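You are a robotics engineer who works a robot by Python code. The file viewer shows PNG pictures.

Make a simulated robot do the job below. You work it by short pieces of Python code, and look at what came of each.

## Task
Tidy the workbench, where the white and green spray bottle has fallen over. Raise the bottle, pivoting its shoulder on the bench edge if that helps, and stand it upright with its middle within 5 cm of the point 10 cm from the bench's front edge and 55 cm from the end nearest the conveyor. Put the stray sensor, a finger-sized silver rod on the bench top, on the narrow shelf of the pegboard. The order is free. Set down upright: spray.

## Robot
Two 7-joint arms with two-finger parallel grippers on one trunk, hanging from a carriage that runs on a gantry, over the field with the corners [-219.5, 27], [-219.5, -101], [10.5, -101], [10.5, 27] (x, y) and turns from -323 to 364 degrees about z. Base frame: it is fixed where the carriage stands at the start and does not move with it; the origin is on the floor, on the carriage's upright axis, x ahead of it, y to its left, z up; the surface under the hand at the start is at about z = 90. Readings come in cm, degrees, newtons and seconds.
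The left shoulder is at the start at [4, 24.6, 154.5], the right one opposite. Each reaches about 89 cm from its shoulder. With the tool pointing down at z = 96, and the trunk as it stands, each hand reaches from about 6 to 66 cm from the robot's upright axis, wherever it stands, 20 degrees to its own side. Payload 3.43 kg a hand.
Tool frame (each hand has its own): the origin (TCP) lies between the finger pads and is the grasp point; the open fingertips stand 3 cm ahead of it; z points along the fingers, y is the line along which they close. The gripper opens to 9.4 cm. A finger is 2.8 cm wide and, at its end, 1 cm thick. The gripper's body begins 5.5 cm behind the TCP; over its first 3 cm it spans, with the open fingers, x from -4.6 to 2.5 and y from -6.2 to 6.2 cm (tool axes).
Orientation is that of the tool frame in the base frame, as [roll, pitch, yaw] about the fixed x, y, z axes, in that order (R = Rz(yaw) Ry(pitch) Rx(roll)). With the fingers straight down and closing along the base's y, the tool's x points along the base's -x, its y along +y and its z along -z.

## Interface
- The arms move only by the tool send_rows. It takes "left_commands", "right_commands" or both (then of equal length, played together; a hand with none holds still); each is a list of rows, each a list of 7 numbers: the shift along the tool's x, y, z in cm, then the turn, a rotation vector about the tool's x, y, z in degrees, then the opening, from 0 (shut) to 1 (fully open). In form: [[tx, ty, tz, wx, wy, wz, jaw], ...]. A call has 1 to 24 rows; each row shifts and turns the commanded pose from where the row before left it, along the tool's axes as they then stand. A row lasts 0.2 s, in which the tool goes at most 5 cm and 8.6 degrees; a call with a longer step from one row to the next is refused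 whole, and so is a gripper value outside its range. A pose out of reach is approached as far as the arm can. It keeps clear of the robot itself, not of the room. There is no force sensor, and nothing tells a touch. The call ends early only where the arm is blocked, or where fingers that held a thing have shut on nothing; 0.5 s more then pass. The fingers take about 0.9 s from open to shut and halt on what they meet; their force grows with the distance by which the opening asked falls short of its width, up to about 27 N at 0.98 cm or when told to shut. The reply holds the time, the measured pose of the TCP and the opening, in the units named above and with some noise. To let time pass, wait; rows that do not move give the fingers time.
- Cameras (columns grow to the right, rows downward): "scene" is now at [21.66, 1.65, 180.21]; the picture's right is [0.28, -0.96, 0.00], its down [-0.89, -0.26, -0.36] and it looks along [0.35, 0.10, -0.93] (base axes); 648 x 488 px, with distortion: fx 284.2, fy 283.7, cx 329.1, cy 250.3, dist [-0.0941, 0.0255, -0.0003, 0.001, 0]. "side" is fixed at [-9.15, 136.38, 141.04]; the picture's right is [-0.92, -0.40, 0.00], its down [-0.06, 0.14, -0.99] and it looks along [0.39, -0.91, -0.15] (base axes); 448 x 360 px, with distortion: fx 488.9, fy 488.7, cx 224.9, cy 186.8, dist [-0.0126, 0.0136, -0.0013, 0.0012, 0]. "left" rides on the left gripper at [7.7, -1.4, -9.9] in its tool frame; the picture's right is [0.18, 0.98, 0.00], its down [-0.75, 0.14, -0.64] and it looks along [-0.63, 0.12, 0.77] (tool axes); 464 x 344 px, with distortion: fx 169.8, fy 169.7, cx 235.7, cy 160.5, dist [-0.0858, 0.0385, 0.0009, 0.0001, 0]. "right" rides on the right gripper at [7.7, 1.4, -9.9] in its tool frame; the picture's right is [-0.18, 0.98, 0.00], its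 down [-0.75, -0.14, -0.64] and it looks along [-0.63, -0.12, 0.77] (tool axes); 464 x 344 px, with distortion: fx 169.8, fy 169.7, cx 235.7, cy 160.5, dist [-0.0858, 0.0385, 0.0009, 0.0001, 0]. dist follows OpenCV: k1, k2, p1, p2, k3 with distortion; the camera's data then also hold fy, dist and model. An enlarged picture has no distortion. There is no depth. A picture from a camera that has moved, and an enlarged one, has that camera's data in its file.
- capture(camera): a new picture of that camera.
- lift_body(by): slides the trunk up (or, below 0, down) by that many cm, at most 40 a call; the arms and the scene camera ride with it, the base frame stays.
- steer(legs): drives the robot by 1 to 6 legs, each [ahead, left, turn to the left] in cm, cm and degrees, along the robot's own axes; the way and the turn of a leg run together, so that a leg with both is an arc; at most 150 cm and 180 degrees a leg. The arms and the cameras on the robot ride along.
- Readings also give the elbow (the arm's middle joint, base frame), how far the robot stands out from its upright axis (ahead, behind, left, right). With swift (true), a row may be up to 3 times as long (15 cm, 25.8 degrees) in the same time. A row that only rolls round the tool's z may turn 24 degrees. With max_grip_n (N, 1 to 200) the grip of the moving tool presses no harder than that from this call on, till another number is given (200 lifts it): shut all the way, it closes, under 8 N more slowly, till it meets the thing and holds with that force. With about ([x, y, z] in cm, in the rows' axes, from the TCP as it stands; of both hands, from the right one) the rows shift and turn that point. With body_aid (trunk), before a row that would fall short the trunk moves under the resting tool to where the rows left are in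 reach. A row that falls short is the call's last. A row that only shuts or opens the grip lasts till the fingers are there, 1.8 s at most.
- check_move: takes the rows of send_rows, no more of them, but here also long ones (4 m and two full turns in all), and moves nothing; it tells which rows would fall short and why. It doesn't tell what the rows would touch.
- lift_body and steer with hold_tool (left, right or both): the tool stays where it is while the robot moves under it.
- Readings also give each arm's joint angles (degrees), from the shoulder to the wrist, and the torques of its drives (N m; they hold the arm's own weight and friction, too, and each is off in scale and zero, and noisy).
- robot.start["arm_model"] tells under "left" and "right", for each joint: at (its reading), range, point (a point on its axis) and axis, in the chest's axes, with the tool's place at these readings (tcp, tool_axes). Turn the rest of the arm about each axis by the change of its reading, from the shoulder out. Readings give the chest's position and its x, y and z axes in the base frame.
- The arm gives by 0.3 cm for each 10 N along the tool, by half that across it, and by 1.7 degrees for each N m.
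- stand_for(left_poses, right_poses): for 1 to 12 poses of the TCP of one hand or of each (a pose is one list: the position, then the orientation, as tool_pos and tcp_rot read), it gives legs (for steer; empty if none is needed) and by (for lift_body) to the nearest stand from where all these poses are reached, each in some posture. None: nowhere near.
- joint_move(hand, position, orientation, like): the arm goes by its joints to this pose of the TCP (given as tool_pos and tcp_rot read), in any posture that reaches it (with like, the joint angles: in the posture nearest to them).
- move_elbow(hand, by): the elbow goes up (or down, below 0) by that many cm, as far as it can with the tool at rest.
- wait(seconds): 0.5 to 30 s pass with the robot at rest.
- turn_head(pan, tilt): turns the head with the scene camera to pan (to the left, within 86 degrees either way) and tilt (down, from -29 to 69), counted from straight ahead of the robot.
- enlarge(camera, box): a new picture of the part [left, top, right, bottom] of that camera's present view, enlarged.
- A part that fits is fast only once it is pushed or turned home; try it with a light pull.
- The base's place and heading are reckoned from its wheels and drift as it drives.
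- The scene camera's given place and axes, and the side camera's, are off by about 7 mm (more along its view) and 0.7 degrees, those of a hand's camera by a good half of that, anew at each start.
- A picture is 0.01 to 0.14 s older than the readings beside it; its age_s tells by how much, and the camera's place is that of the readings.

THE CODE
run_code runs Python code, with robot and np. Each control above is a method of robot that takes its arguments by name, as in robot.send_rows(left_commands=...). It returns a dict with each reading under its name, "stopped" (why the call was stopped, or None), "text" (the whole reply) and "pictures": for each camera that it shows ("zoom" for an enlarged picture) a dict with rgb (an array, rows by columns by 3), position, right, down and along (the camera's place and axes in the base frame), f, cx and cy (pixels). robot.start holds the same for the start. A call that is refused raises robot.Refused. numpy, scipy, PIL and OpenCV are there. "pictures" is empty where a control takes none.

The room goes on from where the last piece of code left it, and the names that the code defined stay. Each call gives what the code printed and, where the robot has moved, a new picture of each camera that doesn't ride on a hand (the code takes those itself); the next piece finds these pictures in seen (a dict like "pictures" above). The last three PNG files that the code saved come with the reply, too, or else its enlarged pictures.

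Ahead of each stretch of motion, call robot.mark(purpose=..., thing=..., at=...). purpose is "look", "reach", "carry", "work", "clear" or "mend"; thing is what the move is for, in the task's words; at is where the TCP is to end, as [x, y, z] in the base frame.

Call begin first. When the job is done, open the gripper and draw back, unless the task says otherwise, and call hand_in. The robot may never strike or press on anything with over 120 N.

Request:
begin()

```text
The code runs in /workdir/runs/start0.
time: 0.0
left_tool_pos: [40.71, 34.64, 146.28]
left_tcp_rot: [180.0, -0.1, -180.0]
left_grip_width: 9.41
left_joint angles: [-18.9, 132.6, 30.1, 117.7, -72.7, 36.7, 142.0]
left_joint torques: [11.53, 8.64, 7.18, -4.76, 0.02, 0.01, -0.05]
left_elbow: [14.49, 48.36, 176.69]
right_tool_pos: [46.21, 3.19, 99.88]
right_tcp_rot: [-179.9, 0.0, 179.9]
right_grip_width: 9.39
right_joint angles: [17.5, -10.4, -30.8, 67.1, -8.9, -87.4, 41.2]
right_joint torques: [12.48, -8.12, 0.72, 7.59, 0.09, -0.01, 0.13]
right_elbow: [16.6, -16.77, 123.95]
trunk travel left (down, up): [-69.8, 8.3]
robot x, y, heading: [-0.04, 0.31, 0.3]
stands out: [51.6, 9.4, 56.9, 31.3]
chest position: [-0.02, 0.0, 154.47]
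chest axes: [[1.0, 0.0, 0.0], [0.0, 1.0, 0.0], [0.0, 0.0, 1.0]]
head pan, tilt: [16.2, 68.8]
at 0 s; pictures: scene, side
```

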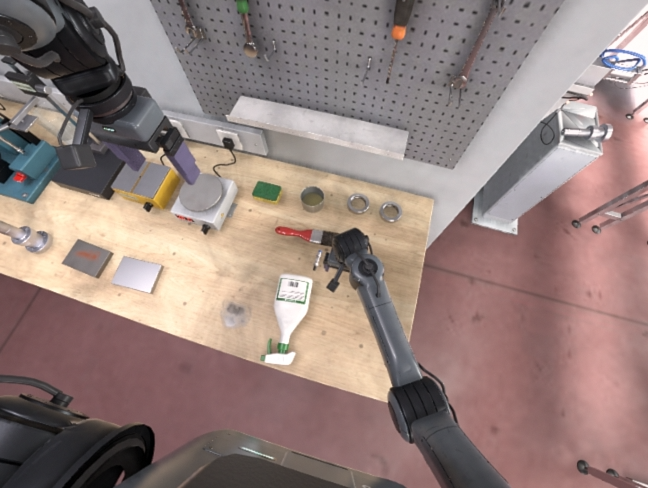

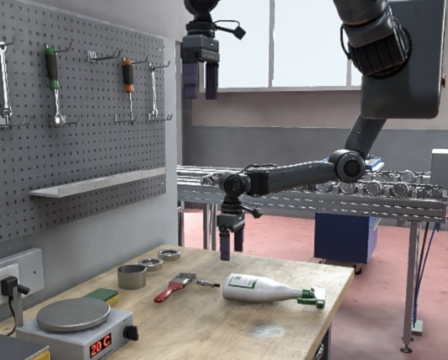

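```python
from PIL import Image
import cv2, json
s=robot.start
print(s.keys())
for k,v in s['pictures'].items():
    print(k,{a:b for a,b in v.items() if a!='rgb'})
print(s['arm_model'])
z=robot.enlarge(camera='scene',box=[230,220,390,380])
print(z['text'])
print({a:b for a,b in z['pictures']['zoom'].items() if a!='rgb'})
z2=robot.enlarge(camera='side',box=[180,230,360,350])
print({a:b for a,b in z2['pictures']['zoom'].items() if a!='rgb'})
```

```text
dict_keys(['stopped', 'text', 'time', 'left_tool_pos', 'left_tcp_rot', 'left_grip_width', 'left_joint angles', 'left_joint torques', 'left_elbow', 'right_tool_pos', 'right_tcp_rot', 'right_grip_width', 'right_joint angles', 'right_joint torques', 'right_elbow', 'trunk travel left (down, up)', 'robot x, y, heading', 'stands out', 'chest position', 'chest axes', 'head pan, tilt', 'pictures', 'arm_model'])
scene {'position': array([ 21.66,   1.65, 180.21]), 'right': array([ 0.2796, -0.9601,  0.    ]), 'down': array([-0.8949, -0.2606, -0.3624]), 'along': array([ 0.3479,  0.1013, -0.932 ]), 'f': 284.2, 'cx': 329.1, 'cy': 250.3, 'fy': 283.7, 'dist': array([-0.0941,  0.0255, -0.0003,  0.001 ,  0.    ]), 'model': 'radial', 'age_s': 0.032}
right {'position': array([ 38.4 ,   4.75, 109.86]), 'right': array([1.838e-01, 9.830e-01, 8.000e-04]), 'down': array([ 0.7535, -0.1414,  0.6421]), 'along': array([ 0.6313, -0.1174, -0.7666]), 'f': 169.8, 'cx': 235.7, 'cy': 160.5, 'fy': 169.7, 'dist': array([-0.0858,  0.0385,  0.0009,  0.0001,  0.    ]), 'model': 'radial', 'age_s': 0.049}
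left {'position': array([ 33.09,  33.16, 156.26]), 'right': array([-1.840e-01,  9.829e-01, -5.000e-04]), 'down': array([0.7541, 0.1414, 0.6413]), 'along': array([ 0.6305,  0.1176, -0.7672]), 'f': 169.8, 'cx': 235.7, 'cy': 160.5, 'fy': 169.7, 'dist': array([-0.0858,  0.0385,  0.0009,  0.0001,  0.    ]), 'model': 'radial', 'age_s': 0.038}
side {'position': array([ -9.15, 136.38, 141.04]), 'right': array([-0.9169, -0.399 ,  0.    ]), 'down': array([-0.0616,  0.1415, -0.988 ]), 'along': array([ 0.3943, -0.9059, -0.1544]), 'f': 488.9, 'cx': 224.9, 'cy': 186.8, 'fy': 488.7, 'dist': array([-0.0126,  0.0136, -0.0013,  0.0012,  0.    ]), 'model': 'radial', 'age_s': 0.093}
{'left': {'at': [-18.92, 132.57, 30.05, 117.75, -72.74, 36.72, 141.96], 'range': [[-66.0, 170.0], [-23.0, 147.0], [-147.0, 147.0], [2.0, 144.0], [-84.0, 84.0], [-115.0, 115.0], [-172.0, 172.0]], 'point': [[4.0, 17.32, 0.0], [4.0, 24.62, 0.0], [6.23, 32.1, 6.51], [14.37, 48.51, 21.9], [36.95, 31.86, 17.04], [40.64, 34.74, 10.78], [40.64, 34.74, 5.28]], 'axis': [[0.0, -1.0, 0.0], [0.946, 0.0, -0.3242], [-0.2193, -0.7364, -0.64], [0.2671, 0.5856, -0.7653], [-0.631, -0.494, -0.5982], [-0.6163, 0.7875, -0.0002], [-0.0004, -0.0001, 1.0]], 'slides': [False, False, False, False, False, False, False], 'tcp': [40.64, 34.74, -8.22], 'tool_axes': [[-1.0, -0.0001, -0.0004], [-0.0001, 1.0, 0.0001], [0.0004, 0.0001, -1.0]]}, 'right': {'at': [17.55, -10.35, -30.77, 67.13, -8.89, -87.39, 41.19], 'range': [[-66.0, 170.0], [-23.0, 147.0], [-147.0, 147.0], [2.0, 144.0], [-84.0, 84.0], [-115.0, 115.0], [-172.0, 172.0]], 'point': [[4.0, -17.32, 0.0], [4.0, -24.62, 0.0], [7.01, -22.79, -9.53], [16.52, -16.96, -30.69], [40.32, -1.95, -35.09], [46.2, 3.19, -35.45], [46.2, 3.19, -40.95]], 'axis': [[0.0, -1.0, 0.0], [-0.9535, 0.0, -0.3015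], [0.2966, 0.1797, -0.9379], [0.5344, -0.8452, 0.007], [-0.0343, -0.03, -0.999], [0.6584, -0.7526, 0.0], [0.0, 0.0, -1.0]], 'slides': [False, False, False, False, False, False, False], 'tcp': [46.2, 3.19, -54.45], 'tool_axes': [[-1.0, 0.0002, 0.0], [0.0002, 1.0, 0.0], [0.0, 0.0, -1.0]]}}
2.96 times; it has an f, cx and cy of its own
{'position': array([ 21.66,   1.65, 180.21]), 'right': array([ 0.2796, -0.9601,  0.    ]), 'down': array([-0.8949, -0.2606, -0.3624]), 'along': array([ 0.3479,  0.1013, -0.932 ]), 'f': 840.3, 'cx': 383.2, 'cy': 90.9, 'age_s': 0.032}
{'position': array([ -9.15, 136.38, 141.04]), 'right': array([-0.9169, -0.399 ,  0.    ]), 'down': array([-0.0616,  0.1415, -0.988 ]), 'along': array([ 0.3943, -0.9059, -0.1544]), 'f': 1214.9, 'cx': 111.8, 'cy': -78.1, 'age_s': 0.093}
at 0 s; pictures: 002_zoom.png, 003_zoom.png
```

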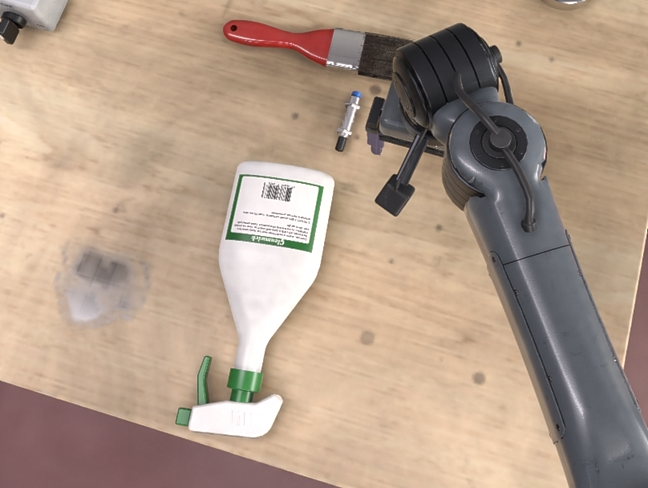

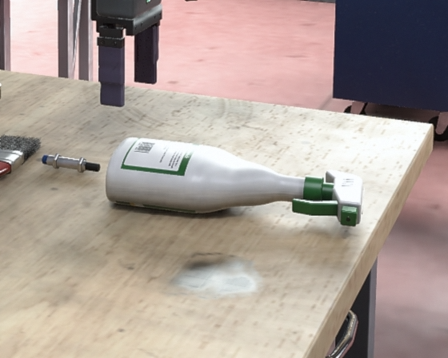

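```python
def ray(p,u,v):
    fy=p.get('fy',p['f'])
    if 'dist' in p:
        K=np.array([[p['f'],0,p['cx']],[0,fy,p['cy']],[0,0,1]])
        x,y=cv2.undistortPointsIter(np.array([[[u,v]]],float),K,np.array(p['dist']),None,None,(3,100,1e-9))[0,0]
    else:
        x,y=(u-p['cx'])/p['f'],(v-p['cy'])/fy
    d=x*np.array(p['right'])+y*np.array(p['down'])+np.array(p['along'])
    return np.array(p['position']),d/np.linalg.norm(d)
def onz(p,u,v,z):
    o,d=ray(p,u,v); return o+d*(z-o[2])/d[2]
def tri(*obs):
    A=np.zeros((3,3));b=np.zeros(3);rs=[ray(*o) for o in obs]
    for o,d in rs:
        M=np.eye(3)-np.outer(d,d);A+=M;b+=M@o
    X=np.linalg.solve(A,b)
    return X,[round(float(np.linalg.norm(np.cross(X-o,d))),2) for o,d in rs]
def proj(p,X):
    d=np.array(X,float)-p['position'];x,y,zz=d@p['right'],d@p['down'],d@p['along']
    x/=zz;y/=zz
    if 'dist' in p:
        k1,k2,p1,p2,k3=p['dist'];r=x*x+y*y;c=1+k1*r+k2*r*r+k3*r**3
        x,y=x*c+2*p1*x*y+p2*(r+2*x*x),y*c+p1*(r+2*y*y)+2*p2*x*y
    return np.array([p['f']*x+p['cx'],p.get('fy',p['f'])*y+p['cy']])
def save(p,name,sc=1):
    im=Image.fromarray(p['rgb'])
    if sc!=1: im=im.resize((int(im.width*sc),int(im.height*sc)),Image.LANCZOS)
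    im.save(name)
def zoom(cam,box): return robot.enlarge(camera=cam,box=box)['pictures']['zoom']
np.set_printoptions(precision=2,suppress=True)
Z1=z['pictures']['zoom'];Z2=z2['pictures']['zoom']
P=s['pictures']
save(P['scene'],'a.png',2);save(P['right'],'b.png',2);save(P['left'],'c.png',2)
```

```text
at 0 s; pictures: a.png, b.png, c.png
```

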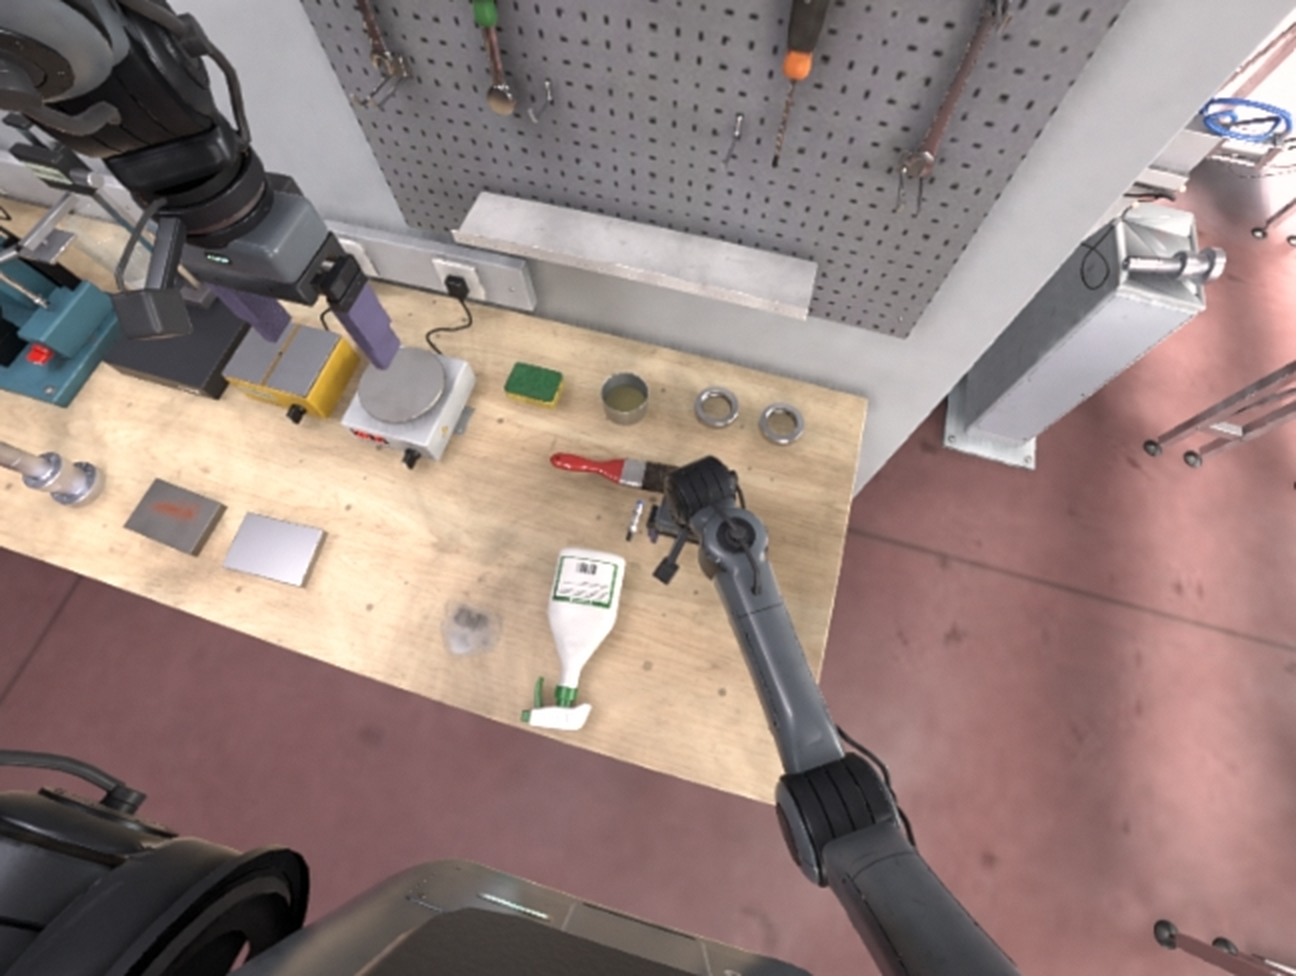

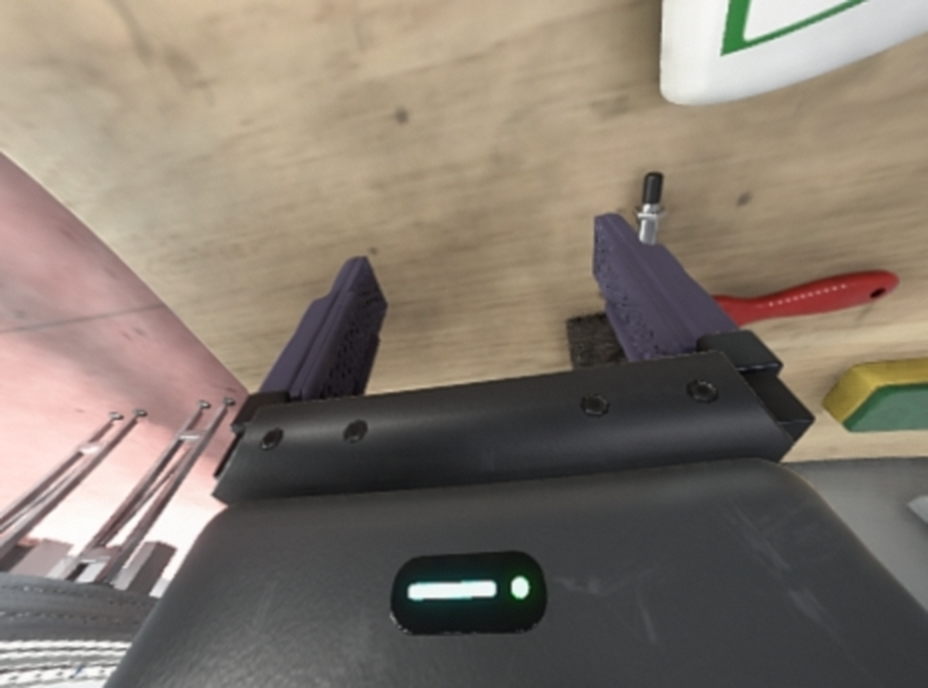

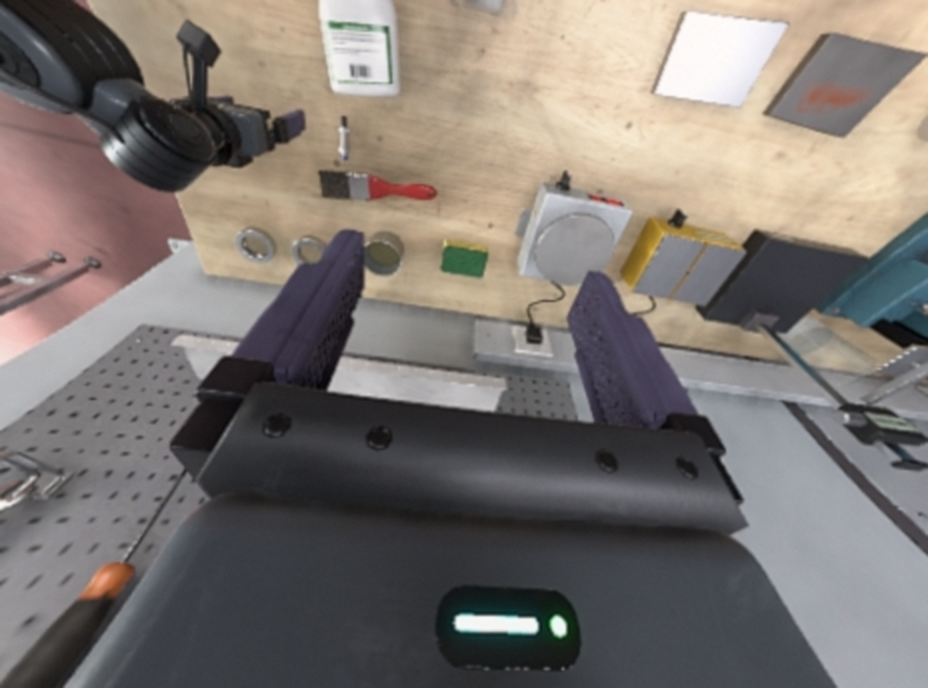

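```python
ZS=zoom('scene',[290,235,350,285])
ZSs=zoom('side',[175,255,250,315])
ZSl=zoom('left',[140,35,215,95])
```

```text
at 0 s; pictures: 004_zoom.png, 005_zoom.png, 006_zoom.png
```

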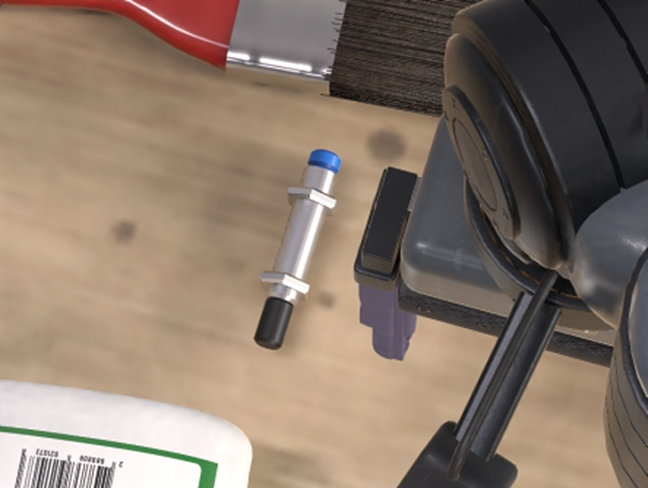

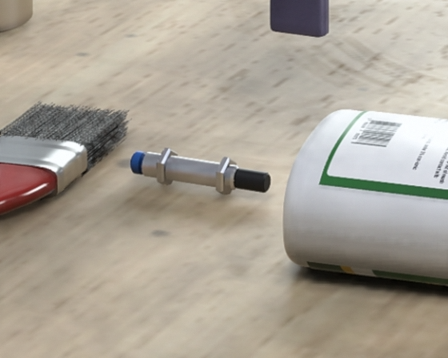

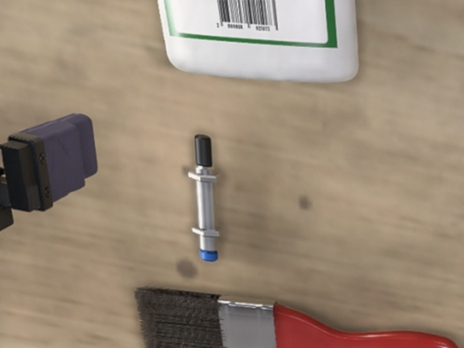

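```python
ZH=zoom('scene',[210,50,430,200])
ZHs=zoom('side',[10,110,190,250])
save(P['side'],'a.png',3)
```

```text
at 0 s; pictures: a.png
```

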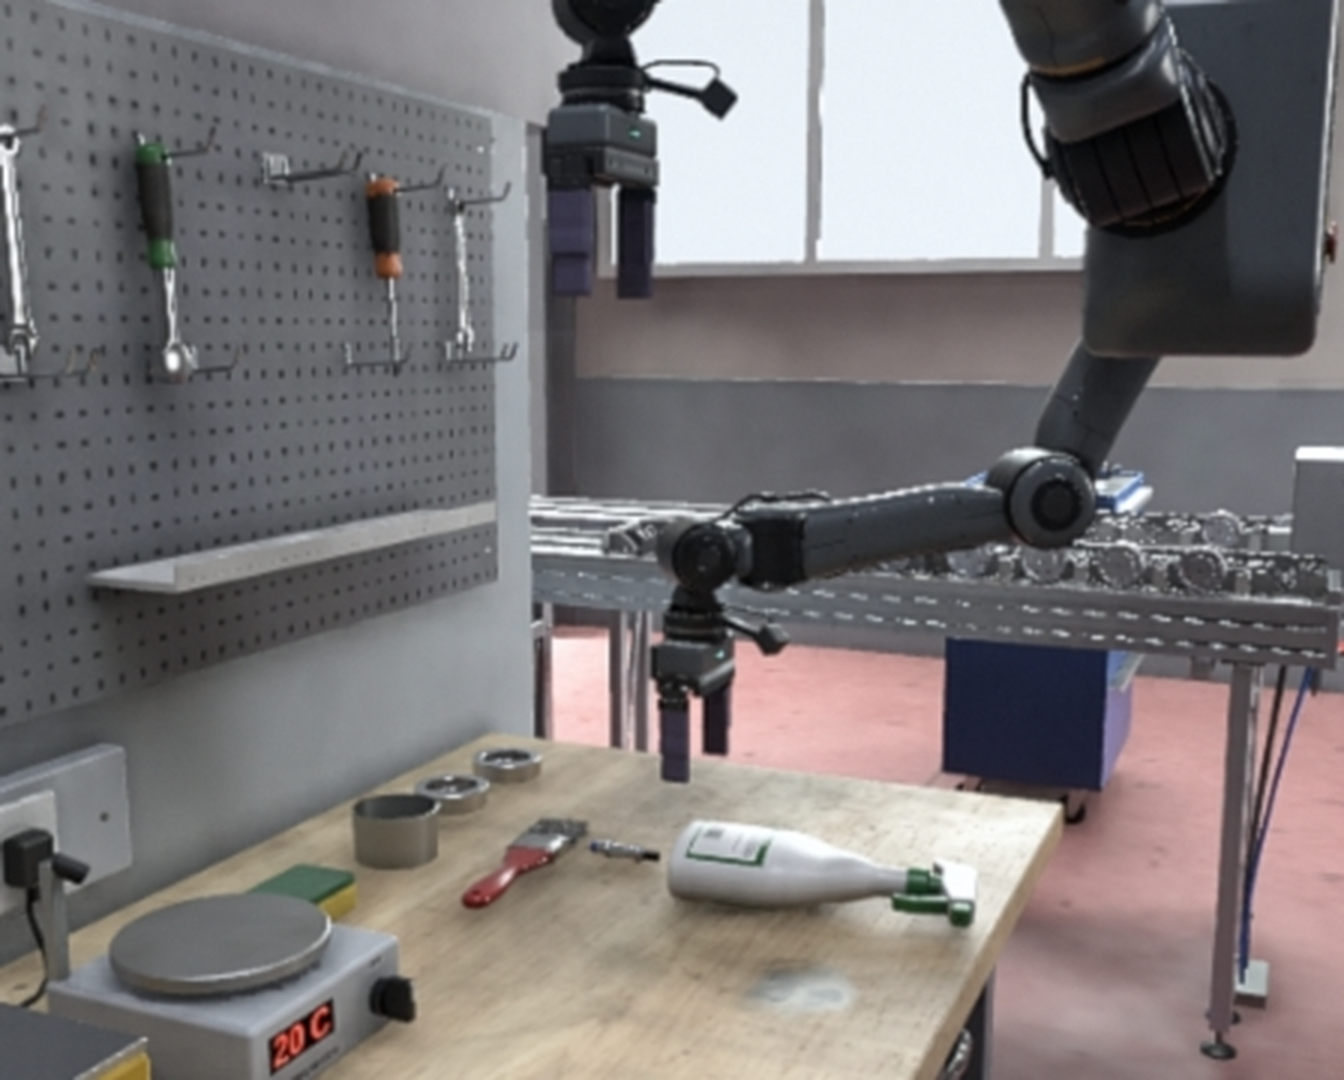

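```python
save(ZH,'a.png',2);save(ZHs,'b.png',3)
print('sensor blue',tri((ZS,325,155),(ZSs,133,163),(ZSl,209,258)))
print('sensor black',tri((ZS,268,343),(ZSs,267,183),(ZSl,202,138),(P['right'],327,88)))
print('black no side',tri((ZS,268,343),(ZSl,202,138),(P['right'],327,88)))
print('spot',tri((ZS,124,231),(ZSl,305,203),(P['right'],372,99.5)))
print('spot hand cams',tri((ZSl,305,203),(P['right'],372,99.5)))
for c in [(ZS,124,231),(ZSl,305,203),(P['right'],372,99.5)]: print(onz(*c,90))
sc=P['scene'];sd=P['side']
for uv in [(0,546),(250,640),(520,724),(770,804),(866,399),(852,500),(820,680),(540,318)]:
    print(uv,onz(sc,uv[0]/2,uv[1]/2,90))
for uv in [(1061,801),(920,1075),(490,735)]: print(uv,onz(sd,uv[0]/3,uv[1]/3,90))
print('back corner',tri((sc,433,199.5),(sd,490/3,735/3)))
print('nozzle',tri((Z1,178,416),(Z2,349,216)))
```

```text
sensor blue (array([53.2 , 13.8 , 91.44]), [0.6, 0.26, 0.46])
sensor black (array([46.03, 13.66, 91.26]), [0.8, 0.15, 0.27, 0.53])
black no side (array([46.03, 13.65, 91.44]), [0.75, 0.23, 0.6])
spot (array([48.77, 19.77, 90.36]), [0.77, 0.31, 0.6])
spot hand cams (array([48.41, 19.55, 90.28]), [0.26, 0.26])
[49.61 20.23 90.  ]
[48.73 19.42 90.  ]
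[48.28 19.77 90.  ]
(0, 546) [ 13.55 123.24  90.  ]
(250, 640) [13.22 68.6  90.  ]
(520, 724) [14.85 21.33 90.  ]
(770, 804) [ 14.6 -17.2  90. ]
(866, 399) [ 85.62 -19.94  90.  ]
(852, 500) [ 64.76 -20.53  90.  ]
(820, 680) [ 33.8  -20.73  90.  ]
(540, 318) [86.06 44.77 90.  ]
(1061, 801) [ 13.82 -22.76  90.  ]
(920, 1075) [13.12 42.57 90.  ]
(490, 735) [ 85.08 -20.88  90.  ]
back corner (array([ 84.87, -19.91,  90.46]), [0.37, 0.37])
nozzle (array([15.77, 20.65, 93.02]), [0.49, 0.49])
at 0 s; pictures: a.png, b.png
```

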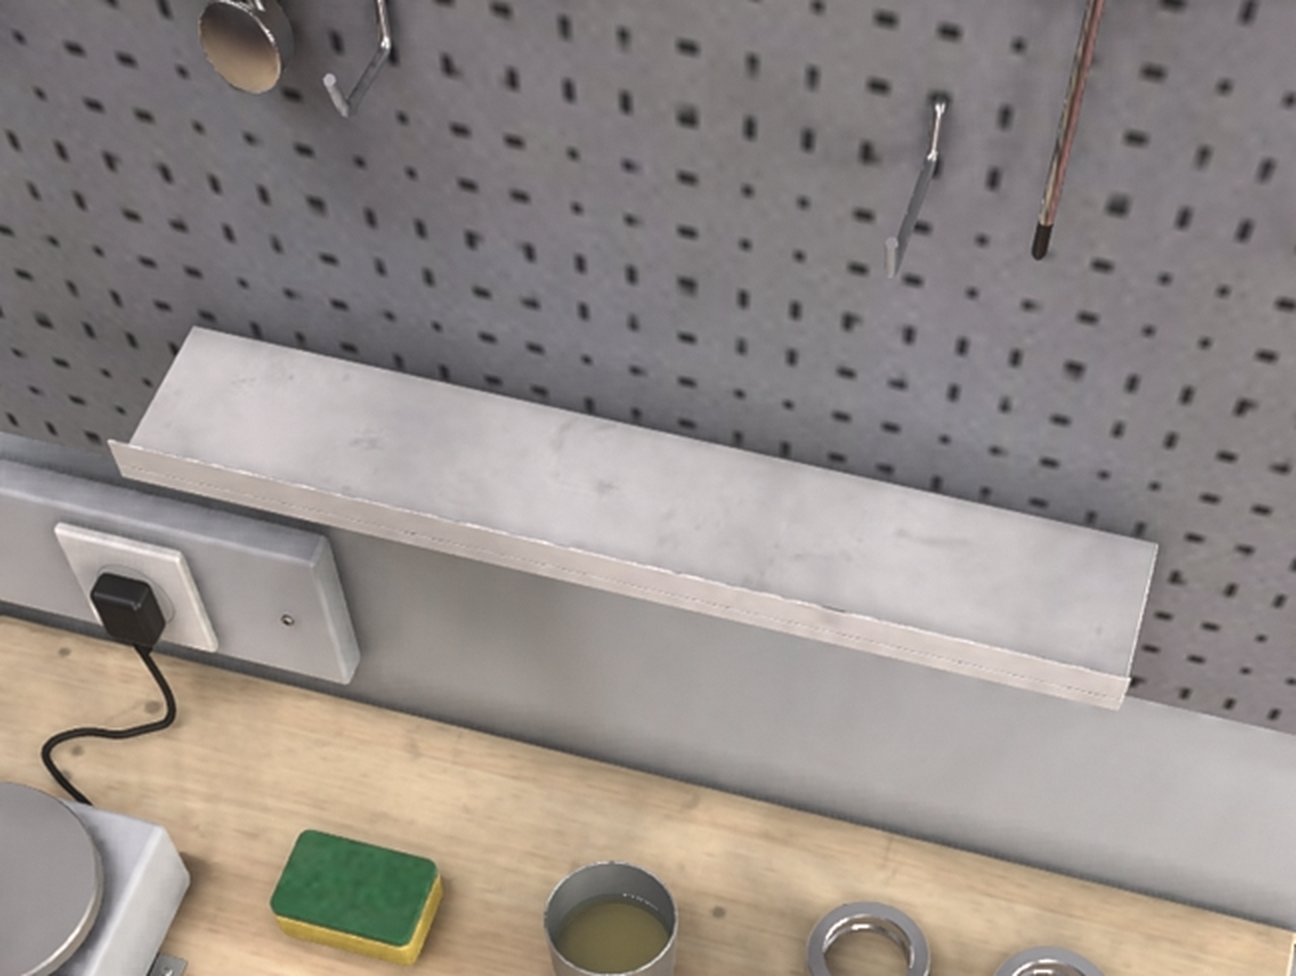

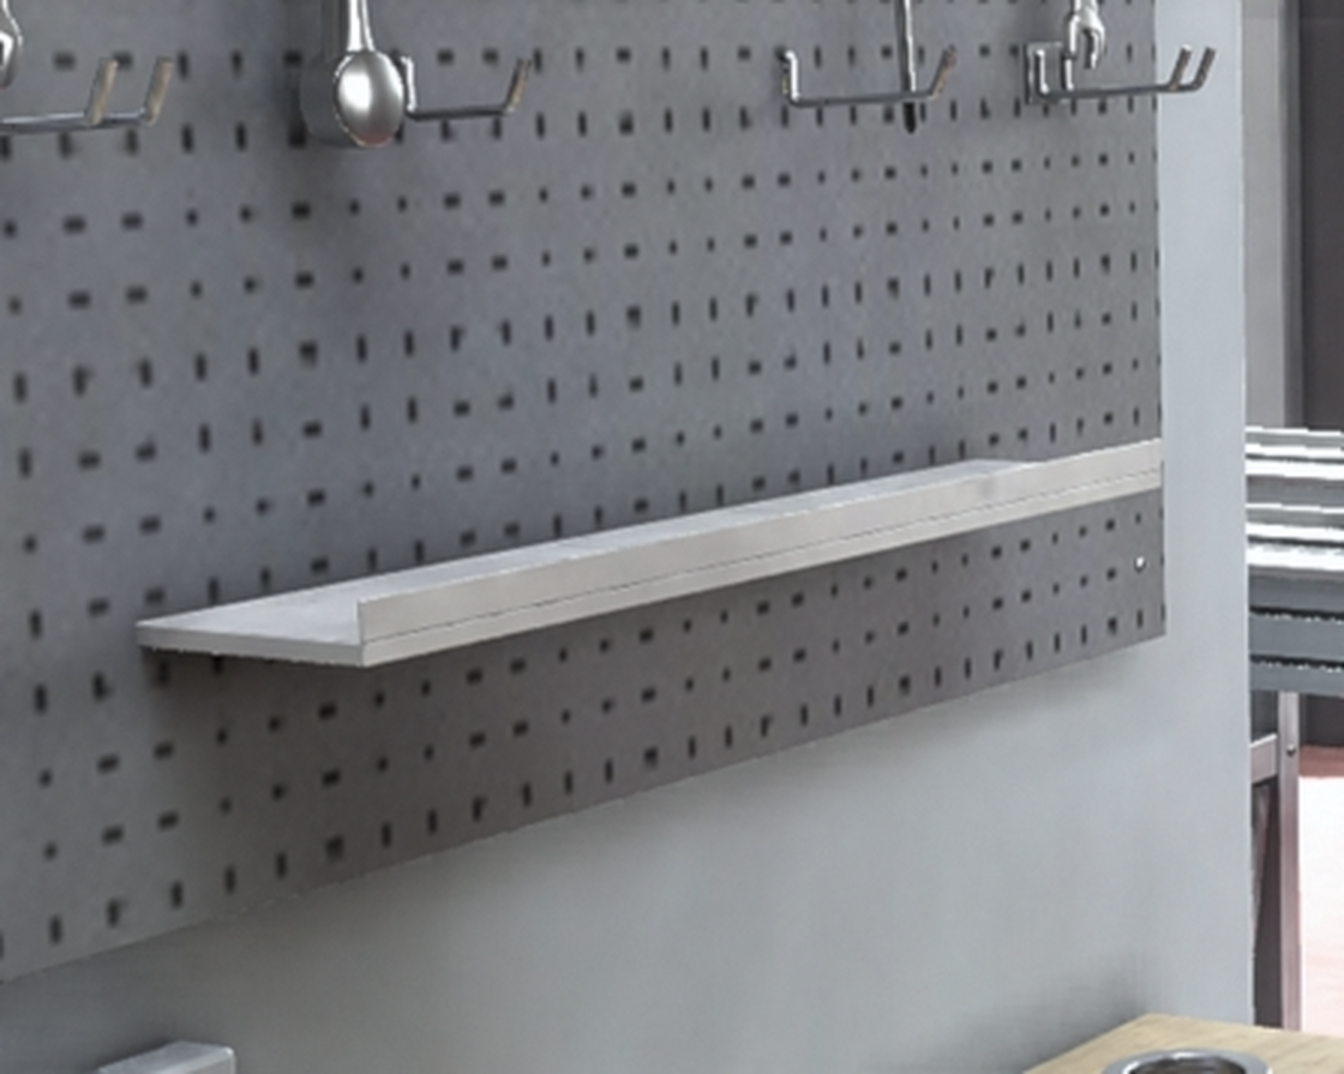

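```python
pts={
'sh_backL':[(ZH,194/2,326/2),(ZHs,137/3,624/3)],
'sh_lipL':[(ZH,108/2,440/2),(ZHs,360/3,600/3)],
'sh_botL':[(ZH,124/2,477/2),(ZHs,364/3,666/3)],
'sh_lipR':[(ZH,1131/2,678/2),(ZHs,1161/3,438/3)],
'sh_botR':[(ZH,1120/2,709/2),(ZHs,1161/3,487/3)],
'sh_backR':[(ZH,1158/2,544/2),(ZHs,972/3,459/3)],
'hook1':[(ZH,329/2,79/2),(ZHs,524/3,62/3)],
'hook2':[(ZH,892/2,243/2),(ZHs,951/3,52/3)],
'screwtip':[(ZH,1040/2,257/2),(ZHs,910/3,131/3)],
}
for k,v in pts.items(): print(k,*tri(*v))
ZB=zoom('scene',[245,265,335,375]); ZBs=zoom('side',[210,255,340,325]); ZBl=zoom('left',[140,0,220,60])
save(ZB,'a.png',2);save(ZBs,'b.png',3);save(ZBl,'c.png',2)
```

```text
sh_backL [ 83.19  46.65 121.34] [0.21, 0.21]
sh_lipL [ 73.62  46.63 122.73] [0.18, 0.18]
sh_botL [ 73.61  46.61 120.55] [0.16, 0.16]
sh_lipR [ 73.31  -3.25 122.73] [0.23, 0.23]
sh_botR [ 73.4   -3.29 120.53] [0.24, 0.24]
sh_backR [ 83.04  -3.1  121.26] [0.08, 0.08]
hook1 [ 77.55  32.81 139.64] [0.12, 0.12]
hook2 [ 74.81  10.08 139.78] [0.1, 0.1]
screwtip [ 80.26   5.11 136.36] [0.05, 0.05]
at 0 s; pictures: a.png, b.png, c.png
```

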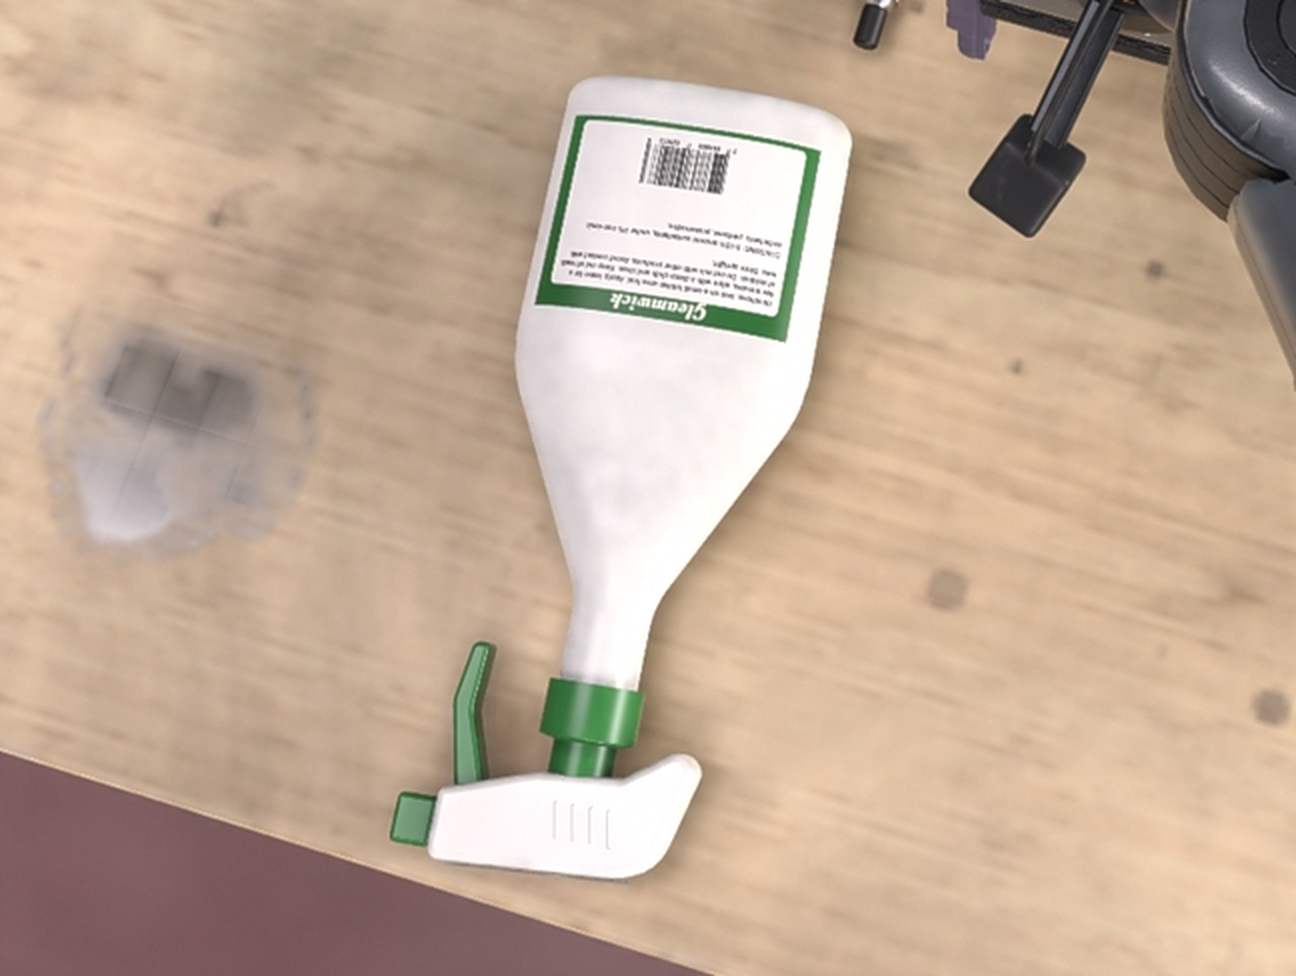

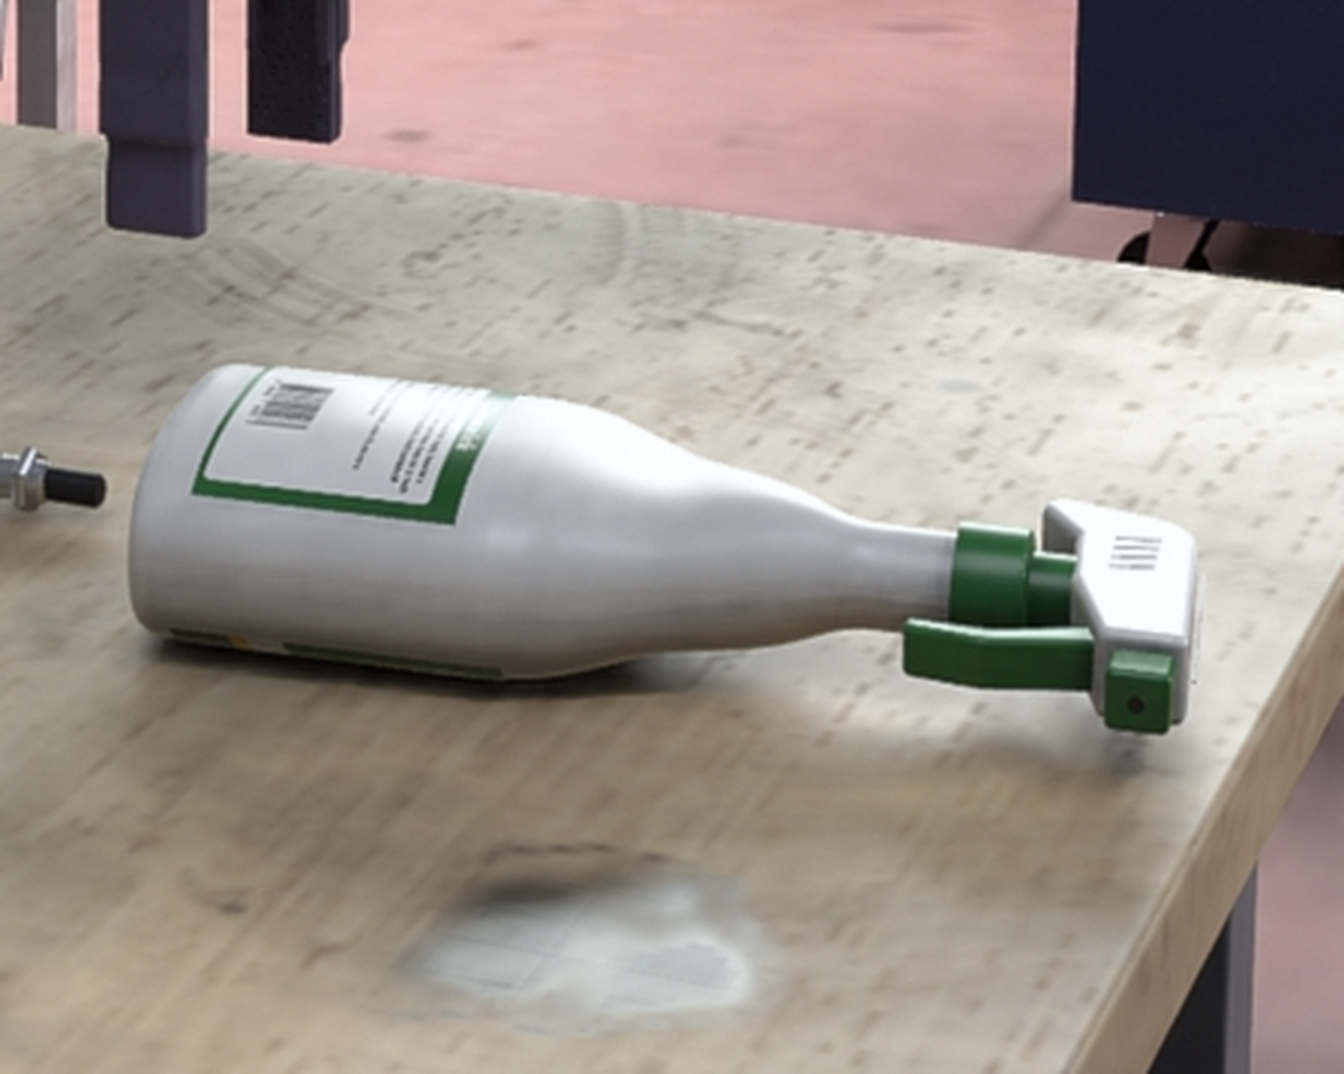

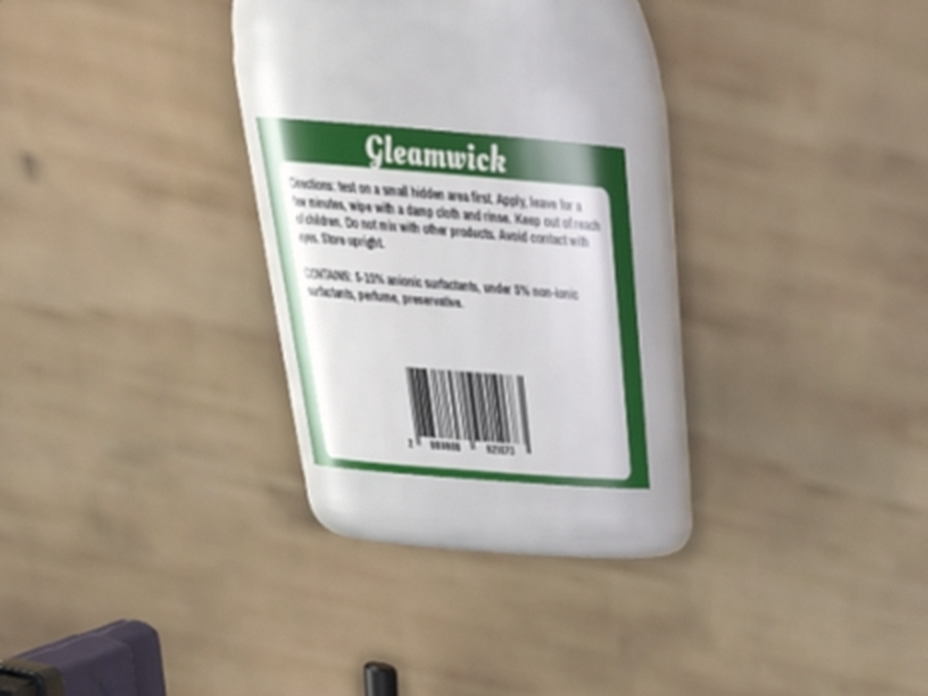

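```python
from scipy.spatial.transform import Rotation as Ro, Slerp
from scipy.optimize import least_squares
rt=P['right'];lf=P['left']
for p,c in [(sc,'scene'),(Z1,'scene'),(ZS,'scene'),(ZH,'scene'),(ZB,'scene'),(sd,'side'),(Z2,'side'),(ZSs,'side'),(ZHs,'side'),(ZBs,'side'),(lf,'left'),(ZSl,'left'),(ZBl,'left'),(rt,'right')]: p['cam']=c
pts.update({
's_blue':[(ZS,325,154),(ZSs,133,163),(ZSl,209,259)],
's_black':[(ZS,268,344),(ZSs,267,183),(ZSl,202,137),(rt,327,88)],
'spot':[(ZS,124,231),(ZSl,305,203),(rt,372,99.5)],
'spot2':[(ZS,387,145),(ZSl,187,269)],
'spot3':[(ZB,1155/2,268/2),(ZBl,26/2,164/2),(rt,402/2,116/2)],
'labA':[(ZB,576/2,115/2),(ZBs,191/3,493/3),(ZBl,650/2,488/2)],
'labB':[(ZB,534/2,304/2),(ZBs,455/3,525/3),(ZBl,625/2,148/2)],
'labC':[(ZB,821/2,151/2),(ZBl,313/2,464/2),(rt,722/2,55/2)],
'labD':[(ZB,786/2,342/2),(ZBl,256/2,117/2)],
'corner':[(sc,433,199.5),(sd,490/3,735/3)],
'nozzle':[(ZB,394/2,816/2),(ZBs,1136/3,705/3)],
'trig':[(ZB,483/2,644/2),(ZBs,905/3,647/3)],
'tipR':[(ZBs,152/3,235/3)],
'tipL':[(sd,570/3,295/3)],
})
known={'tipR':[46.2,8.89,96.95],'tipL':[40.68,40.4,143.27]}
cams=['scene','side','left','right']
def corr(p,e):
    Rm=np.array([p['right'],p['down'],p['along']]).T
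    R2=Rm@Ro.from_rotvec(np.radians(e[3:])).as_matrix()
    q=dict(p);q['position']=p['position']+Rm@e[:3];q['right'],q['down'],q['along']=R2.T
    return q
def BA(pts,flat=('spot','spot2','spot3','corner')):
    names=list(pts)
    X0=np.array([known[n] if n in known else tri(*pts[n])[0] for n in names])
    def res(x):
        E=x[:24].reshape(4,6);zb=x[24];X=x[25:].reshape(-1,3);r=[(zb-90)/0.5]
        for i in range(4):
            k=1 if i<2 else .55
            r+=list(E[i]/(np.array([.35,.35,.6,.4,.4,.4])*k))
        for n,Xi in zip(names,X):
            for p,u,v in pts[n]:
                sg=max(0.7,p['f']/900)
                r+=list((proj(corr(p,E[cams.index(p['cam'])]),Xi)-[u,v])/sg)
            if n in known: r+=list((Xi-known[n])/0.15)
            if n in flat: r.append((Xi[2]-zb)/0.02)
        return np.array(r)
    o=least_squares(res,np.r_[np.zeros(24),90,X0.ravel()],loss='soft_l1')
    E=dict(zip(cams,o.x[:24].reshape(4,6)))
    print(o.cost,'bench z',o.x[24]);print(E)
    X=dict(zip(names,o.x[25:].reshape(-1,3)))
    for n in names: print(n,X[n],[np.round(proj(corr(p,E[p['cam']]),X[n])-[u,v],1) for p,u,v in pts[n]])
    return E,X,o.x[24]
E,X,zb=BA(pts)
C=lambda p,c=None: corr(p,E[c or p['cam']])
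for n,uv in dict(baseL=(570,90),baseR=(852,135),baseM=(712,86),shL=(516,355),shR=(808,395),neckL=(571,600),neckR=(655,612),neckL2=(561,672),neckR2=(641,684),colL=(551,678),colR=(644,692),colL2=(541,730),colR2=(636,745),top=(570,875),tail=(698,765),trig=(483,644)).items():
    print(n,onz(C(ZB),uv[0]/2,uv[1]/2,93.2))
for uv in [(0,546),(250,640),(520,724),(770,804),(866,399),(852,500),(820,680),(540,318)]:
    print(uv,onz(C(sc),uv[0]/2,uv[1]/2,zb))
for uv in [(0,751),(713,975),(170,440)]: print(uv,onz(C(ZB),uv[0]/2,uv[1]/2,zb))
for uv in [(1061,801),(920,1075),(490,735)]: print(uv,onz(C(sd),uv[0]/3,uv[1]/3,zb))
```

```text
152.26697444640237 bench z 89.84848877493984
{'scene': array([ 0.07,  0.28, -0.51, -0.47,  0.24,  0.1 ]), 'side': array([ 0.02,  0.08,  0.48, -0.07,  0.07, -0.03]), 'left': array([ 0.07, -0.04, -0.04,  0.12,  0.22, -0.38]), 'right': array([ 0.04,  0.03,  0.6 , -0.  , -0.14,  0.28])}
sh_backL [ 82.94  46.25 120.89] [array([0., 0.]), array([-0.1, -0.1])]
sh_lipL [ 73.35  46.28 122.31] [array([-0. , -0.1]), array([0.1, 0.1])]
sh_botL [ 73.32  46.24 120.12] [array([-0.1, -0.3]), array([0.5, 0.5])]
sh_lipR [ 73.22  -3.9  122.27] [array([0. , 0.1]), array([-0.3, -0.2])]
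sh_botR [ 73.29  -3.94 120.06] [array([0. , 0.1]), array([-0.3, -0.2])]
sh_backR [ 82.9   -3.81 120.7 ] [array([-0.1, -0.3]), array([1.1, 0.9])]
hook1 [ 77.38  32.47 139.27] [array([0. , 0.2]), array([-0.3, -0.5])]
hook2 [ 74.74   9.62 139.39] [array([0. , 0.1]), array([-0.2, -0.2])]
screwtip [ 80.18   4.55 135.9 ] [array([-0. , -0.1]), array([0.4, 0.5])]
s_blue [53.03 13.44 90.97] [array([ 1.2, -0.7]), array([-0.8, -0.8]), array([ 0.2, -0.3])]
s_black [45.91 13.35 90.96] [array([ 0.3, -0.8]), array([-1.9, -0.6]), array([ 0.2, -0.5]), array([-0.1,  0.2])]
spot [48.67 19.49 89.85] [array([0.4, 1.2]), array([ 0.5, -0.2]), array([-0.2,  0.3])]
spot2 [54.33 11.58 89.85] [array([1.2, 0. ]), array([ 0.2, -0.1])]
spot3 [40.75  0.81 89.85] [array([-4.5,  0.6]), array([-45.9,  96.6]), array([ 0.2, -1.1])]
labA [39.38 22.12 94.85] [array([-0.3,  0.2]), array([-0.4,  0.1]), array([-0.1,  0. ])]
labB [32.47 21.22 94.78] [array([0.1, 0.8]), array([ 0.2, -0.5]), array([0.1, 0.2])]
labC [40.55 13.12 95.15] [array([ 0.5, -0.4]), array([ 0.2, -0.5]), array([0.1, 0.2])]
labD [33.65 12.26 95.19] [array([-0. ,  0.1]), array([-0.,  0.])]
corner [ 84.67 -20.85  89.85] [array([-0., -0.]), array([ 0.1, -0.1])]
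nozzle [15.26 20.41 92.52] [array([ 0. , -0.2]), array([0.5, 0. ])]
trig [21.27 19.43 92.65] [array([ 0., -0.]), array([0.1, 0. ])]
tipR [46.2   8.88 96.98] [array([-0.1,  0.4])]
tipL [ 40.69  40.41 143.31] [array([0.1, 0.2])]
baseL [40.58 23.03 93.2 ]
baseR [41.84 12.5  93.2 ]
baseM [42.19 18.03 93.2 ]
shL [30.83 21.6  93.2 ]
shR [32.37 11.19 93.2 ]
neckL [23.46 16.91 93.2 ]
neckR [23.88 14.01 93.2 ]
neckL2 [21.14 16.45 93.2 ]
neckR2 [21.53 13.7  93.2 ]
colL [20.86 16.71 93.2 ]
colR [21.31 13.52 93.2 ]
colL2 [19.19 16.47 93.2 ]
colR2 [19.63 13.23 93.2 ]
top [15.19 14.01 93.2 ]
tail [19.61 11.02 93.2 ]
trig [21.26 19.31 93.2 ]
(0, 546) [ 12.91 122.49  89.85]
(250, 640) [12.38 68.11 89.85]
(520, 724) [13.84 20.77 89.85]
(770, 804) [ 13.45 -18.    89.85]
(866, 399) [ 84.66 -20.87  89.85]
(852, 500) [ 63.82 -21.43  89.85]
(820, 680) [ 32.76 -21.59  89.85]
(540, 318) [85.05 43.81 89.85]
(0, 751) [13.23 34.97 89.85]
(713, 975) [13.33  8.77 89.85]
(170, 440) [24.79 33.45 89.85]
(1061, 801) [ 13.69 -22.68  89.85]
(920, 1075) [13.08 42.34 89.85]
(490, 735) [ 84.58 -20.64  89.85]
at 0 s; pictures: none, as the robot has not moved
```

```python
pts['spot3']=[pts['spot3'][0],pts['spot3'][2]]
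E,X,zb=BA(pts)
R0=np.diag([-1.,1,-1])
def Rt(tilt,yaw=0,roll=0):
    # tilt>0: fingers lean toward +x (after yaw)
    return Ro.from_euler('z',yaw,degrees=True).as_matrix()@Ro.from_euler('y',-tilt,degrees=True).as_matrix()@R0@Ro.from_euler('z',roll,degrees=True).as_matrix()
def pose(r,h): return np.array(r[h+'_tool_pos'],float),Ro.from_euler('xyz',r[h+'_tcp_rot'],degrees=True).as_matrix()
def eul(R): return Ro.from_matrix(R).as_euler('xyz',degrees=True)
def torows(start,poses):
    p,R=start;rows=[]
    for q,S,j in poses:
        rows.append([float(a) for a in np.r_[R.T@(np.array(q)-p),np.degrees(Ro.from_matrix(R.T@S).as_rotvec()),j]]);p,R=np.array(q,float),S
    return rows
last=s
byaw=7.6
ux=np.array([np.cos(np.radians(byaw)),np.sin(np.radians(byaw)),0]);uy=np.array([-ux[1],ux[0],0]);uz=np.array([0,0,1.])
neck=np.array([22.9,15.3,92.9]);piv=np.array([41.6,17.8,90.5])
for th in (30,40,45):
    Rg=Rt(th,byaw);g=neck-1.0*Rg[:,2]
    ps=[(g-8*Rg[:,2],Rg,.45),(g,Rg,.45)]
    for a in range(10,91,10):
        Q=Ro.from_rotvec(uy*np.radians(a)).as_matrix();ps.append((piv+Q@(g-piv),Q@Rg,.45))
    q,S,_=ps[-1]
    ps.append((q+[-10,7,2],S,.45));ps.append((q+[-20.7,15,0],S,.45));ps.append((q+[-20.7,15,0]-10*S[:,2],S,.45))
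    print(th,robot.check_move(left_commands=torows(pose(last,'left'),ps))['text'])
```

```text
5.160036803734208 bench z 89.97718254724379
{'scene': array([ 0.  ,  0.25, -0.52, -0.51,  0.15,  0.1 ]), 'side': array([-0.01,  0.14,  0.26, -0.06,  0.09,  0.01]), 'left': array([ 0.05, -0.07,  0.01,  0.08,  0.19,  0.01]), 'right': array([ 0.03,  0.14,  0.27, -0.03, -0.02,  0.03])}
sh_backL [ 82.84  46.42 120.92] [array([0., 0.]), array([-0., -0.])]
sh_lipL [ 73.26  46.45 122.33] [array([-0., -0.]), array([0.1, 0.1])]
sh_botL [ 73.23  46.42 120.14] [array([-0. , -0.2]), array([0.4, 0.5])]
sh_lipR [ 73.1   -3.73 122.29] [array([0. , 0.1]), array([-0.4, -0.3])]
sh_botR [ 73.17  -3.76 120.08] [array([0. , 0.1]), array([-0.4, -0.3])]
sh_backR [ 82.76  -3.63 120.73] [array([-0.1, -0.3]), array([1.2, 0.9])]
hook1 [ 77.29  32.61 139.29] [array([0. , 0.2]), array([-0.3, -0.5])]
hook2 [ 74.63   9.76 139.41] [array([0. , 0.1]), array([-0.2, -0.2])]
screwtip [ 80.06   4.71 135.92] [array([-0. , -0.1]), array([0.4, 0.5])]
s_blue [52.88 13.62 90.99] [array([1.3, 0.2]), array([ 0.1, -1. ]), array([ 0.3, -0. ])]
s_black [45.81 13.54 90.94] [array([ 0.7, -0.6]), array([-1.9, -0.2]), array([-0.1,  0.1]), array([ 0.1, -0.4])]
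spot [48.54 19.67 89.98] [array([0.3, 0.6]), array([ 0.2, -0. ]), array([-0. ,  0.1])]
spot2 [54.13 11.79 89.98] [array([0.3, 0.9]), array([0.1, 0.1])]
spot3 [40.76  0.71 89.98] [array([-0.2, -0. ]), array([-0.1,  0. ])]
labA [39.3  22.33 94.84] [array([-0.3, -0.1]), array([-0.6,  0.3]), array([-0.2, -0.1])]
labB [32.4  21.45 94.74] [array([-0.2,  0.3]), array([-0.3,  0. ]), array([-0.1,  0.1])]
labC [40.43 13.33 95.11] [array([0.2, 0. ]), array([ 0.1, -0.4]), array([0.1, 0.2])]
labD [33.53 12.48 95.03] [array([-0.3,  0.5]), array([-0.1,  0.2])]
corner [ 84.45 -20.56  89.98] [array([-0.1, -0.1]), array([ 0.1, -0.3])]
nozzle [15.15 20.61 92.5 ] [array([ 0. , -0.3]), array([0.7, 0. ])]
trig [21.17 19.62 92.63] [array([ 0. , -0.1]), array([0.2, 0. ])]
tipR [46.19  8.88 96.95] [array([-0.2, -0. ])]
tipL [ 40.68  40.4  143.31] [array([0. , 0.2])]
30 left hand would fall short: row 1, 2, 3, 4, 5, 6, 7, 8, 9, 10, 11, 12, 13, 14 (row 1: joint 4 at its end (1 is at the shoulder); short by 37.6 cm and 22.0 degrees; another posture of the arm reaches the last pose; with body_aid the robot looks for a place from which the rows are in reach)
40 left hand would fall short: row 1, 2, 3, 4, 5, 6, 7, 8, 9, 10, 11, 12, 13, 14 (row 1: joint 4 at its end (1 is at the shoulder); short by 40.6 cm and 29.0 degrees; another posture of the arm reaches the last pose; with body_aid the robot looks for a place from which the rows are in reach)
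45 left hand would fall short: row 1, 2, 3, 4, 5, 6, 7, 8, 9, 10, 11, 12, 13, 14 (row 1: joint 4 at its end (1 is at the shoulder); short by 42.1 cm and 34.0 degrees; another posture of the arm reaches the last pose; with body_aid the robot looks for a place from which the rows are in reach)
at 0 s; pictures: scene, side
```

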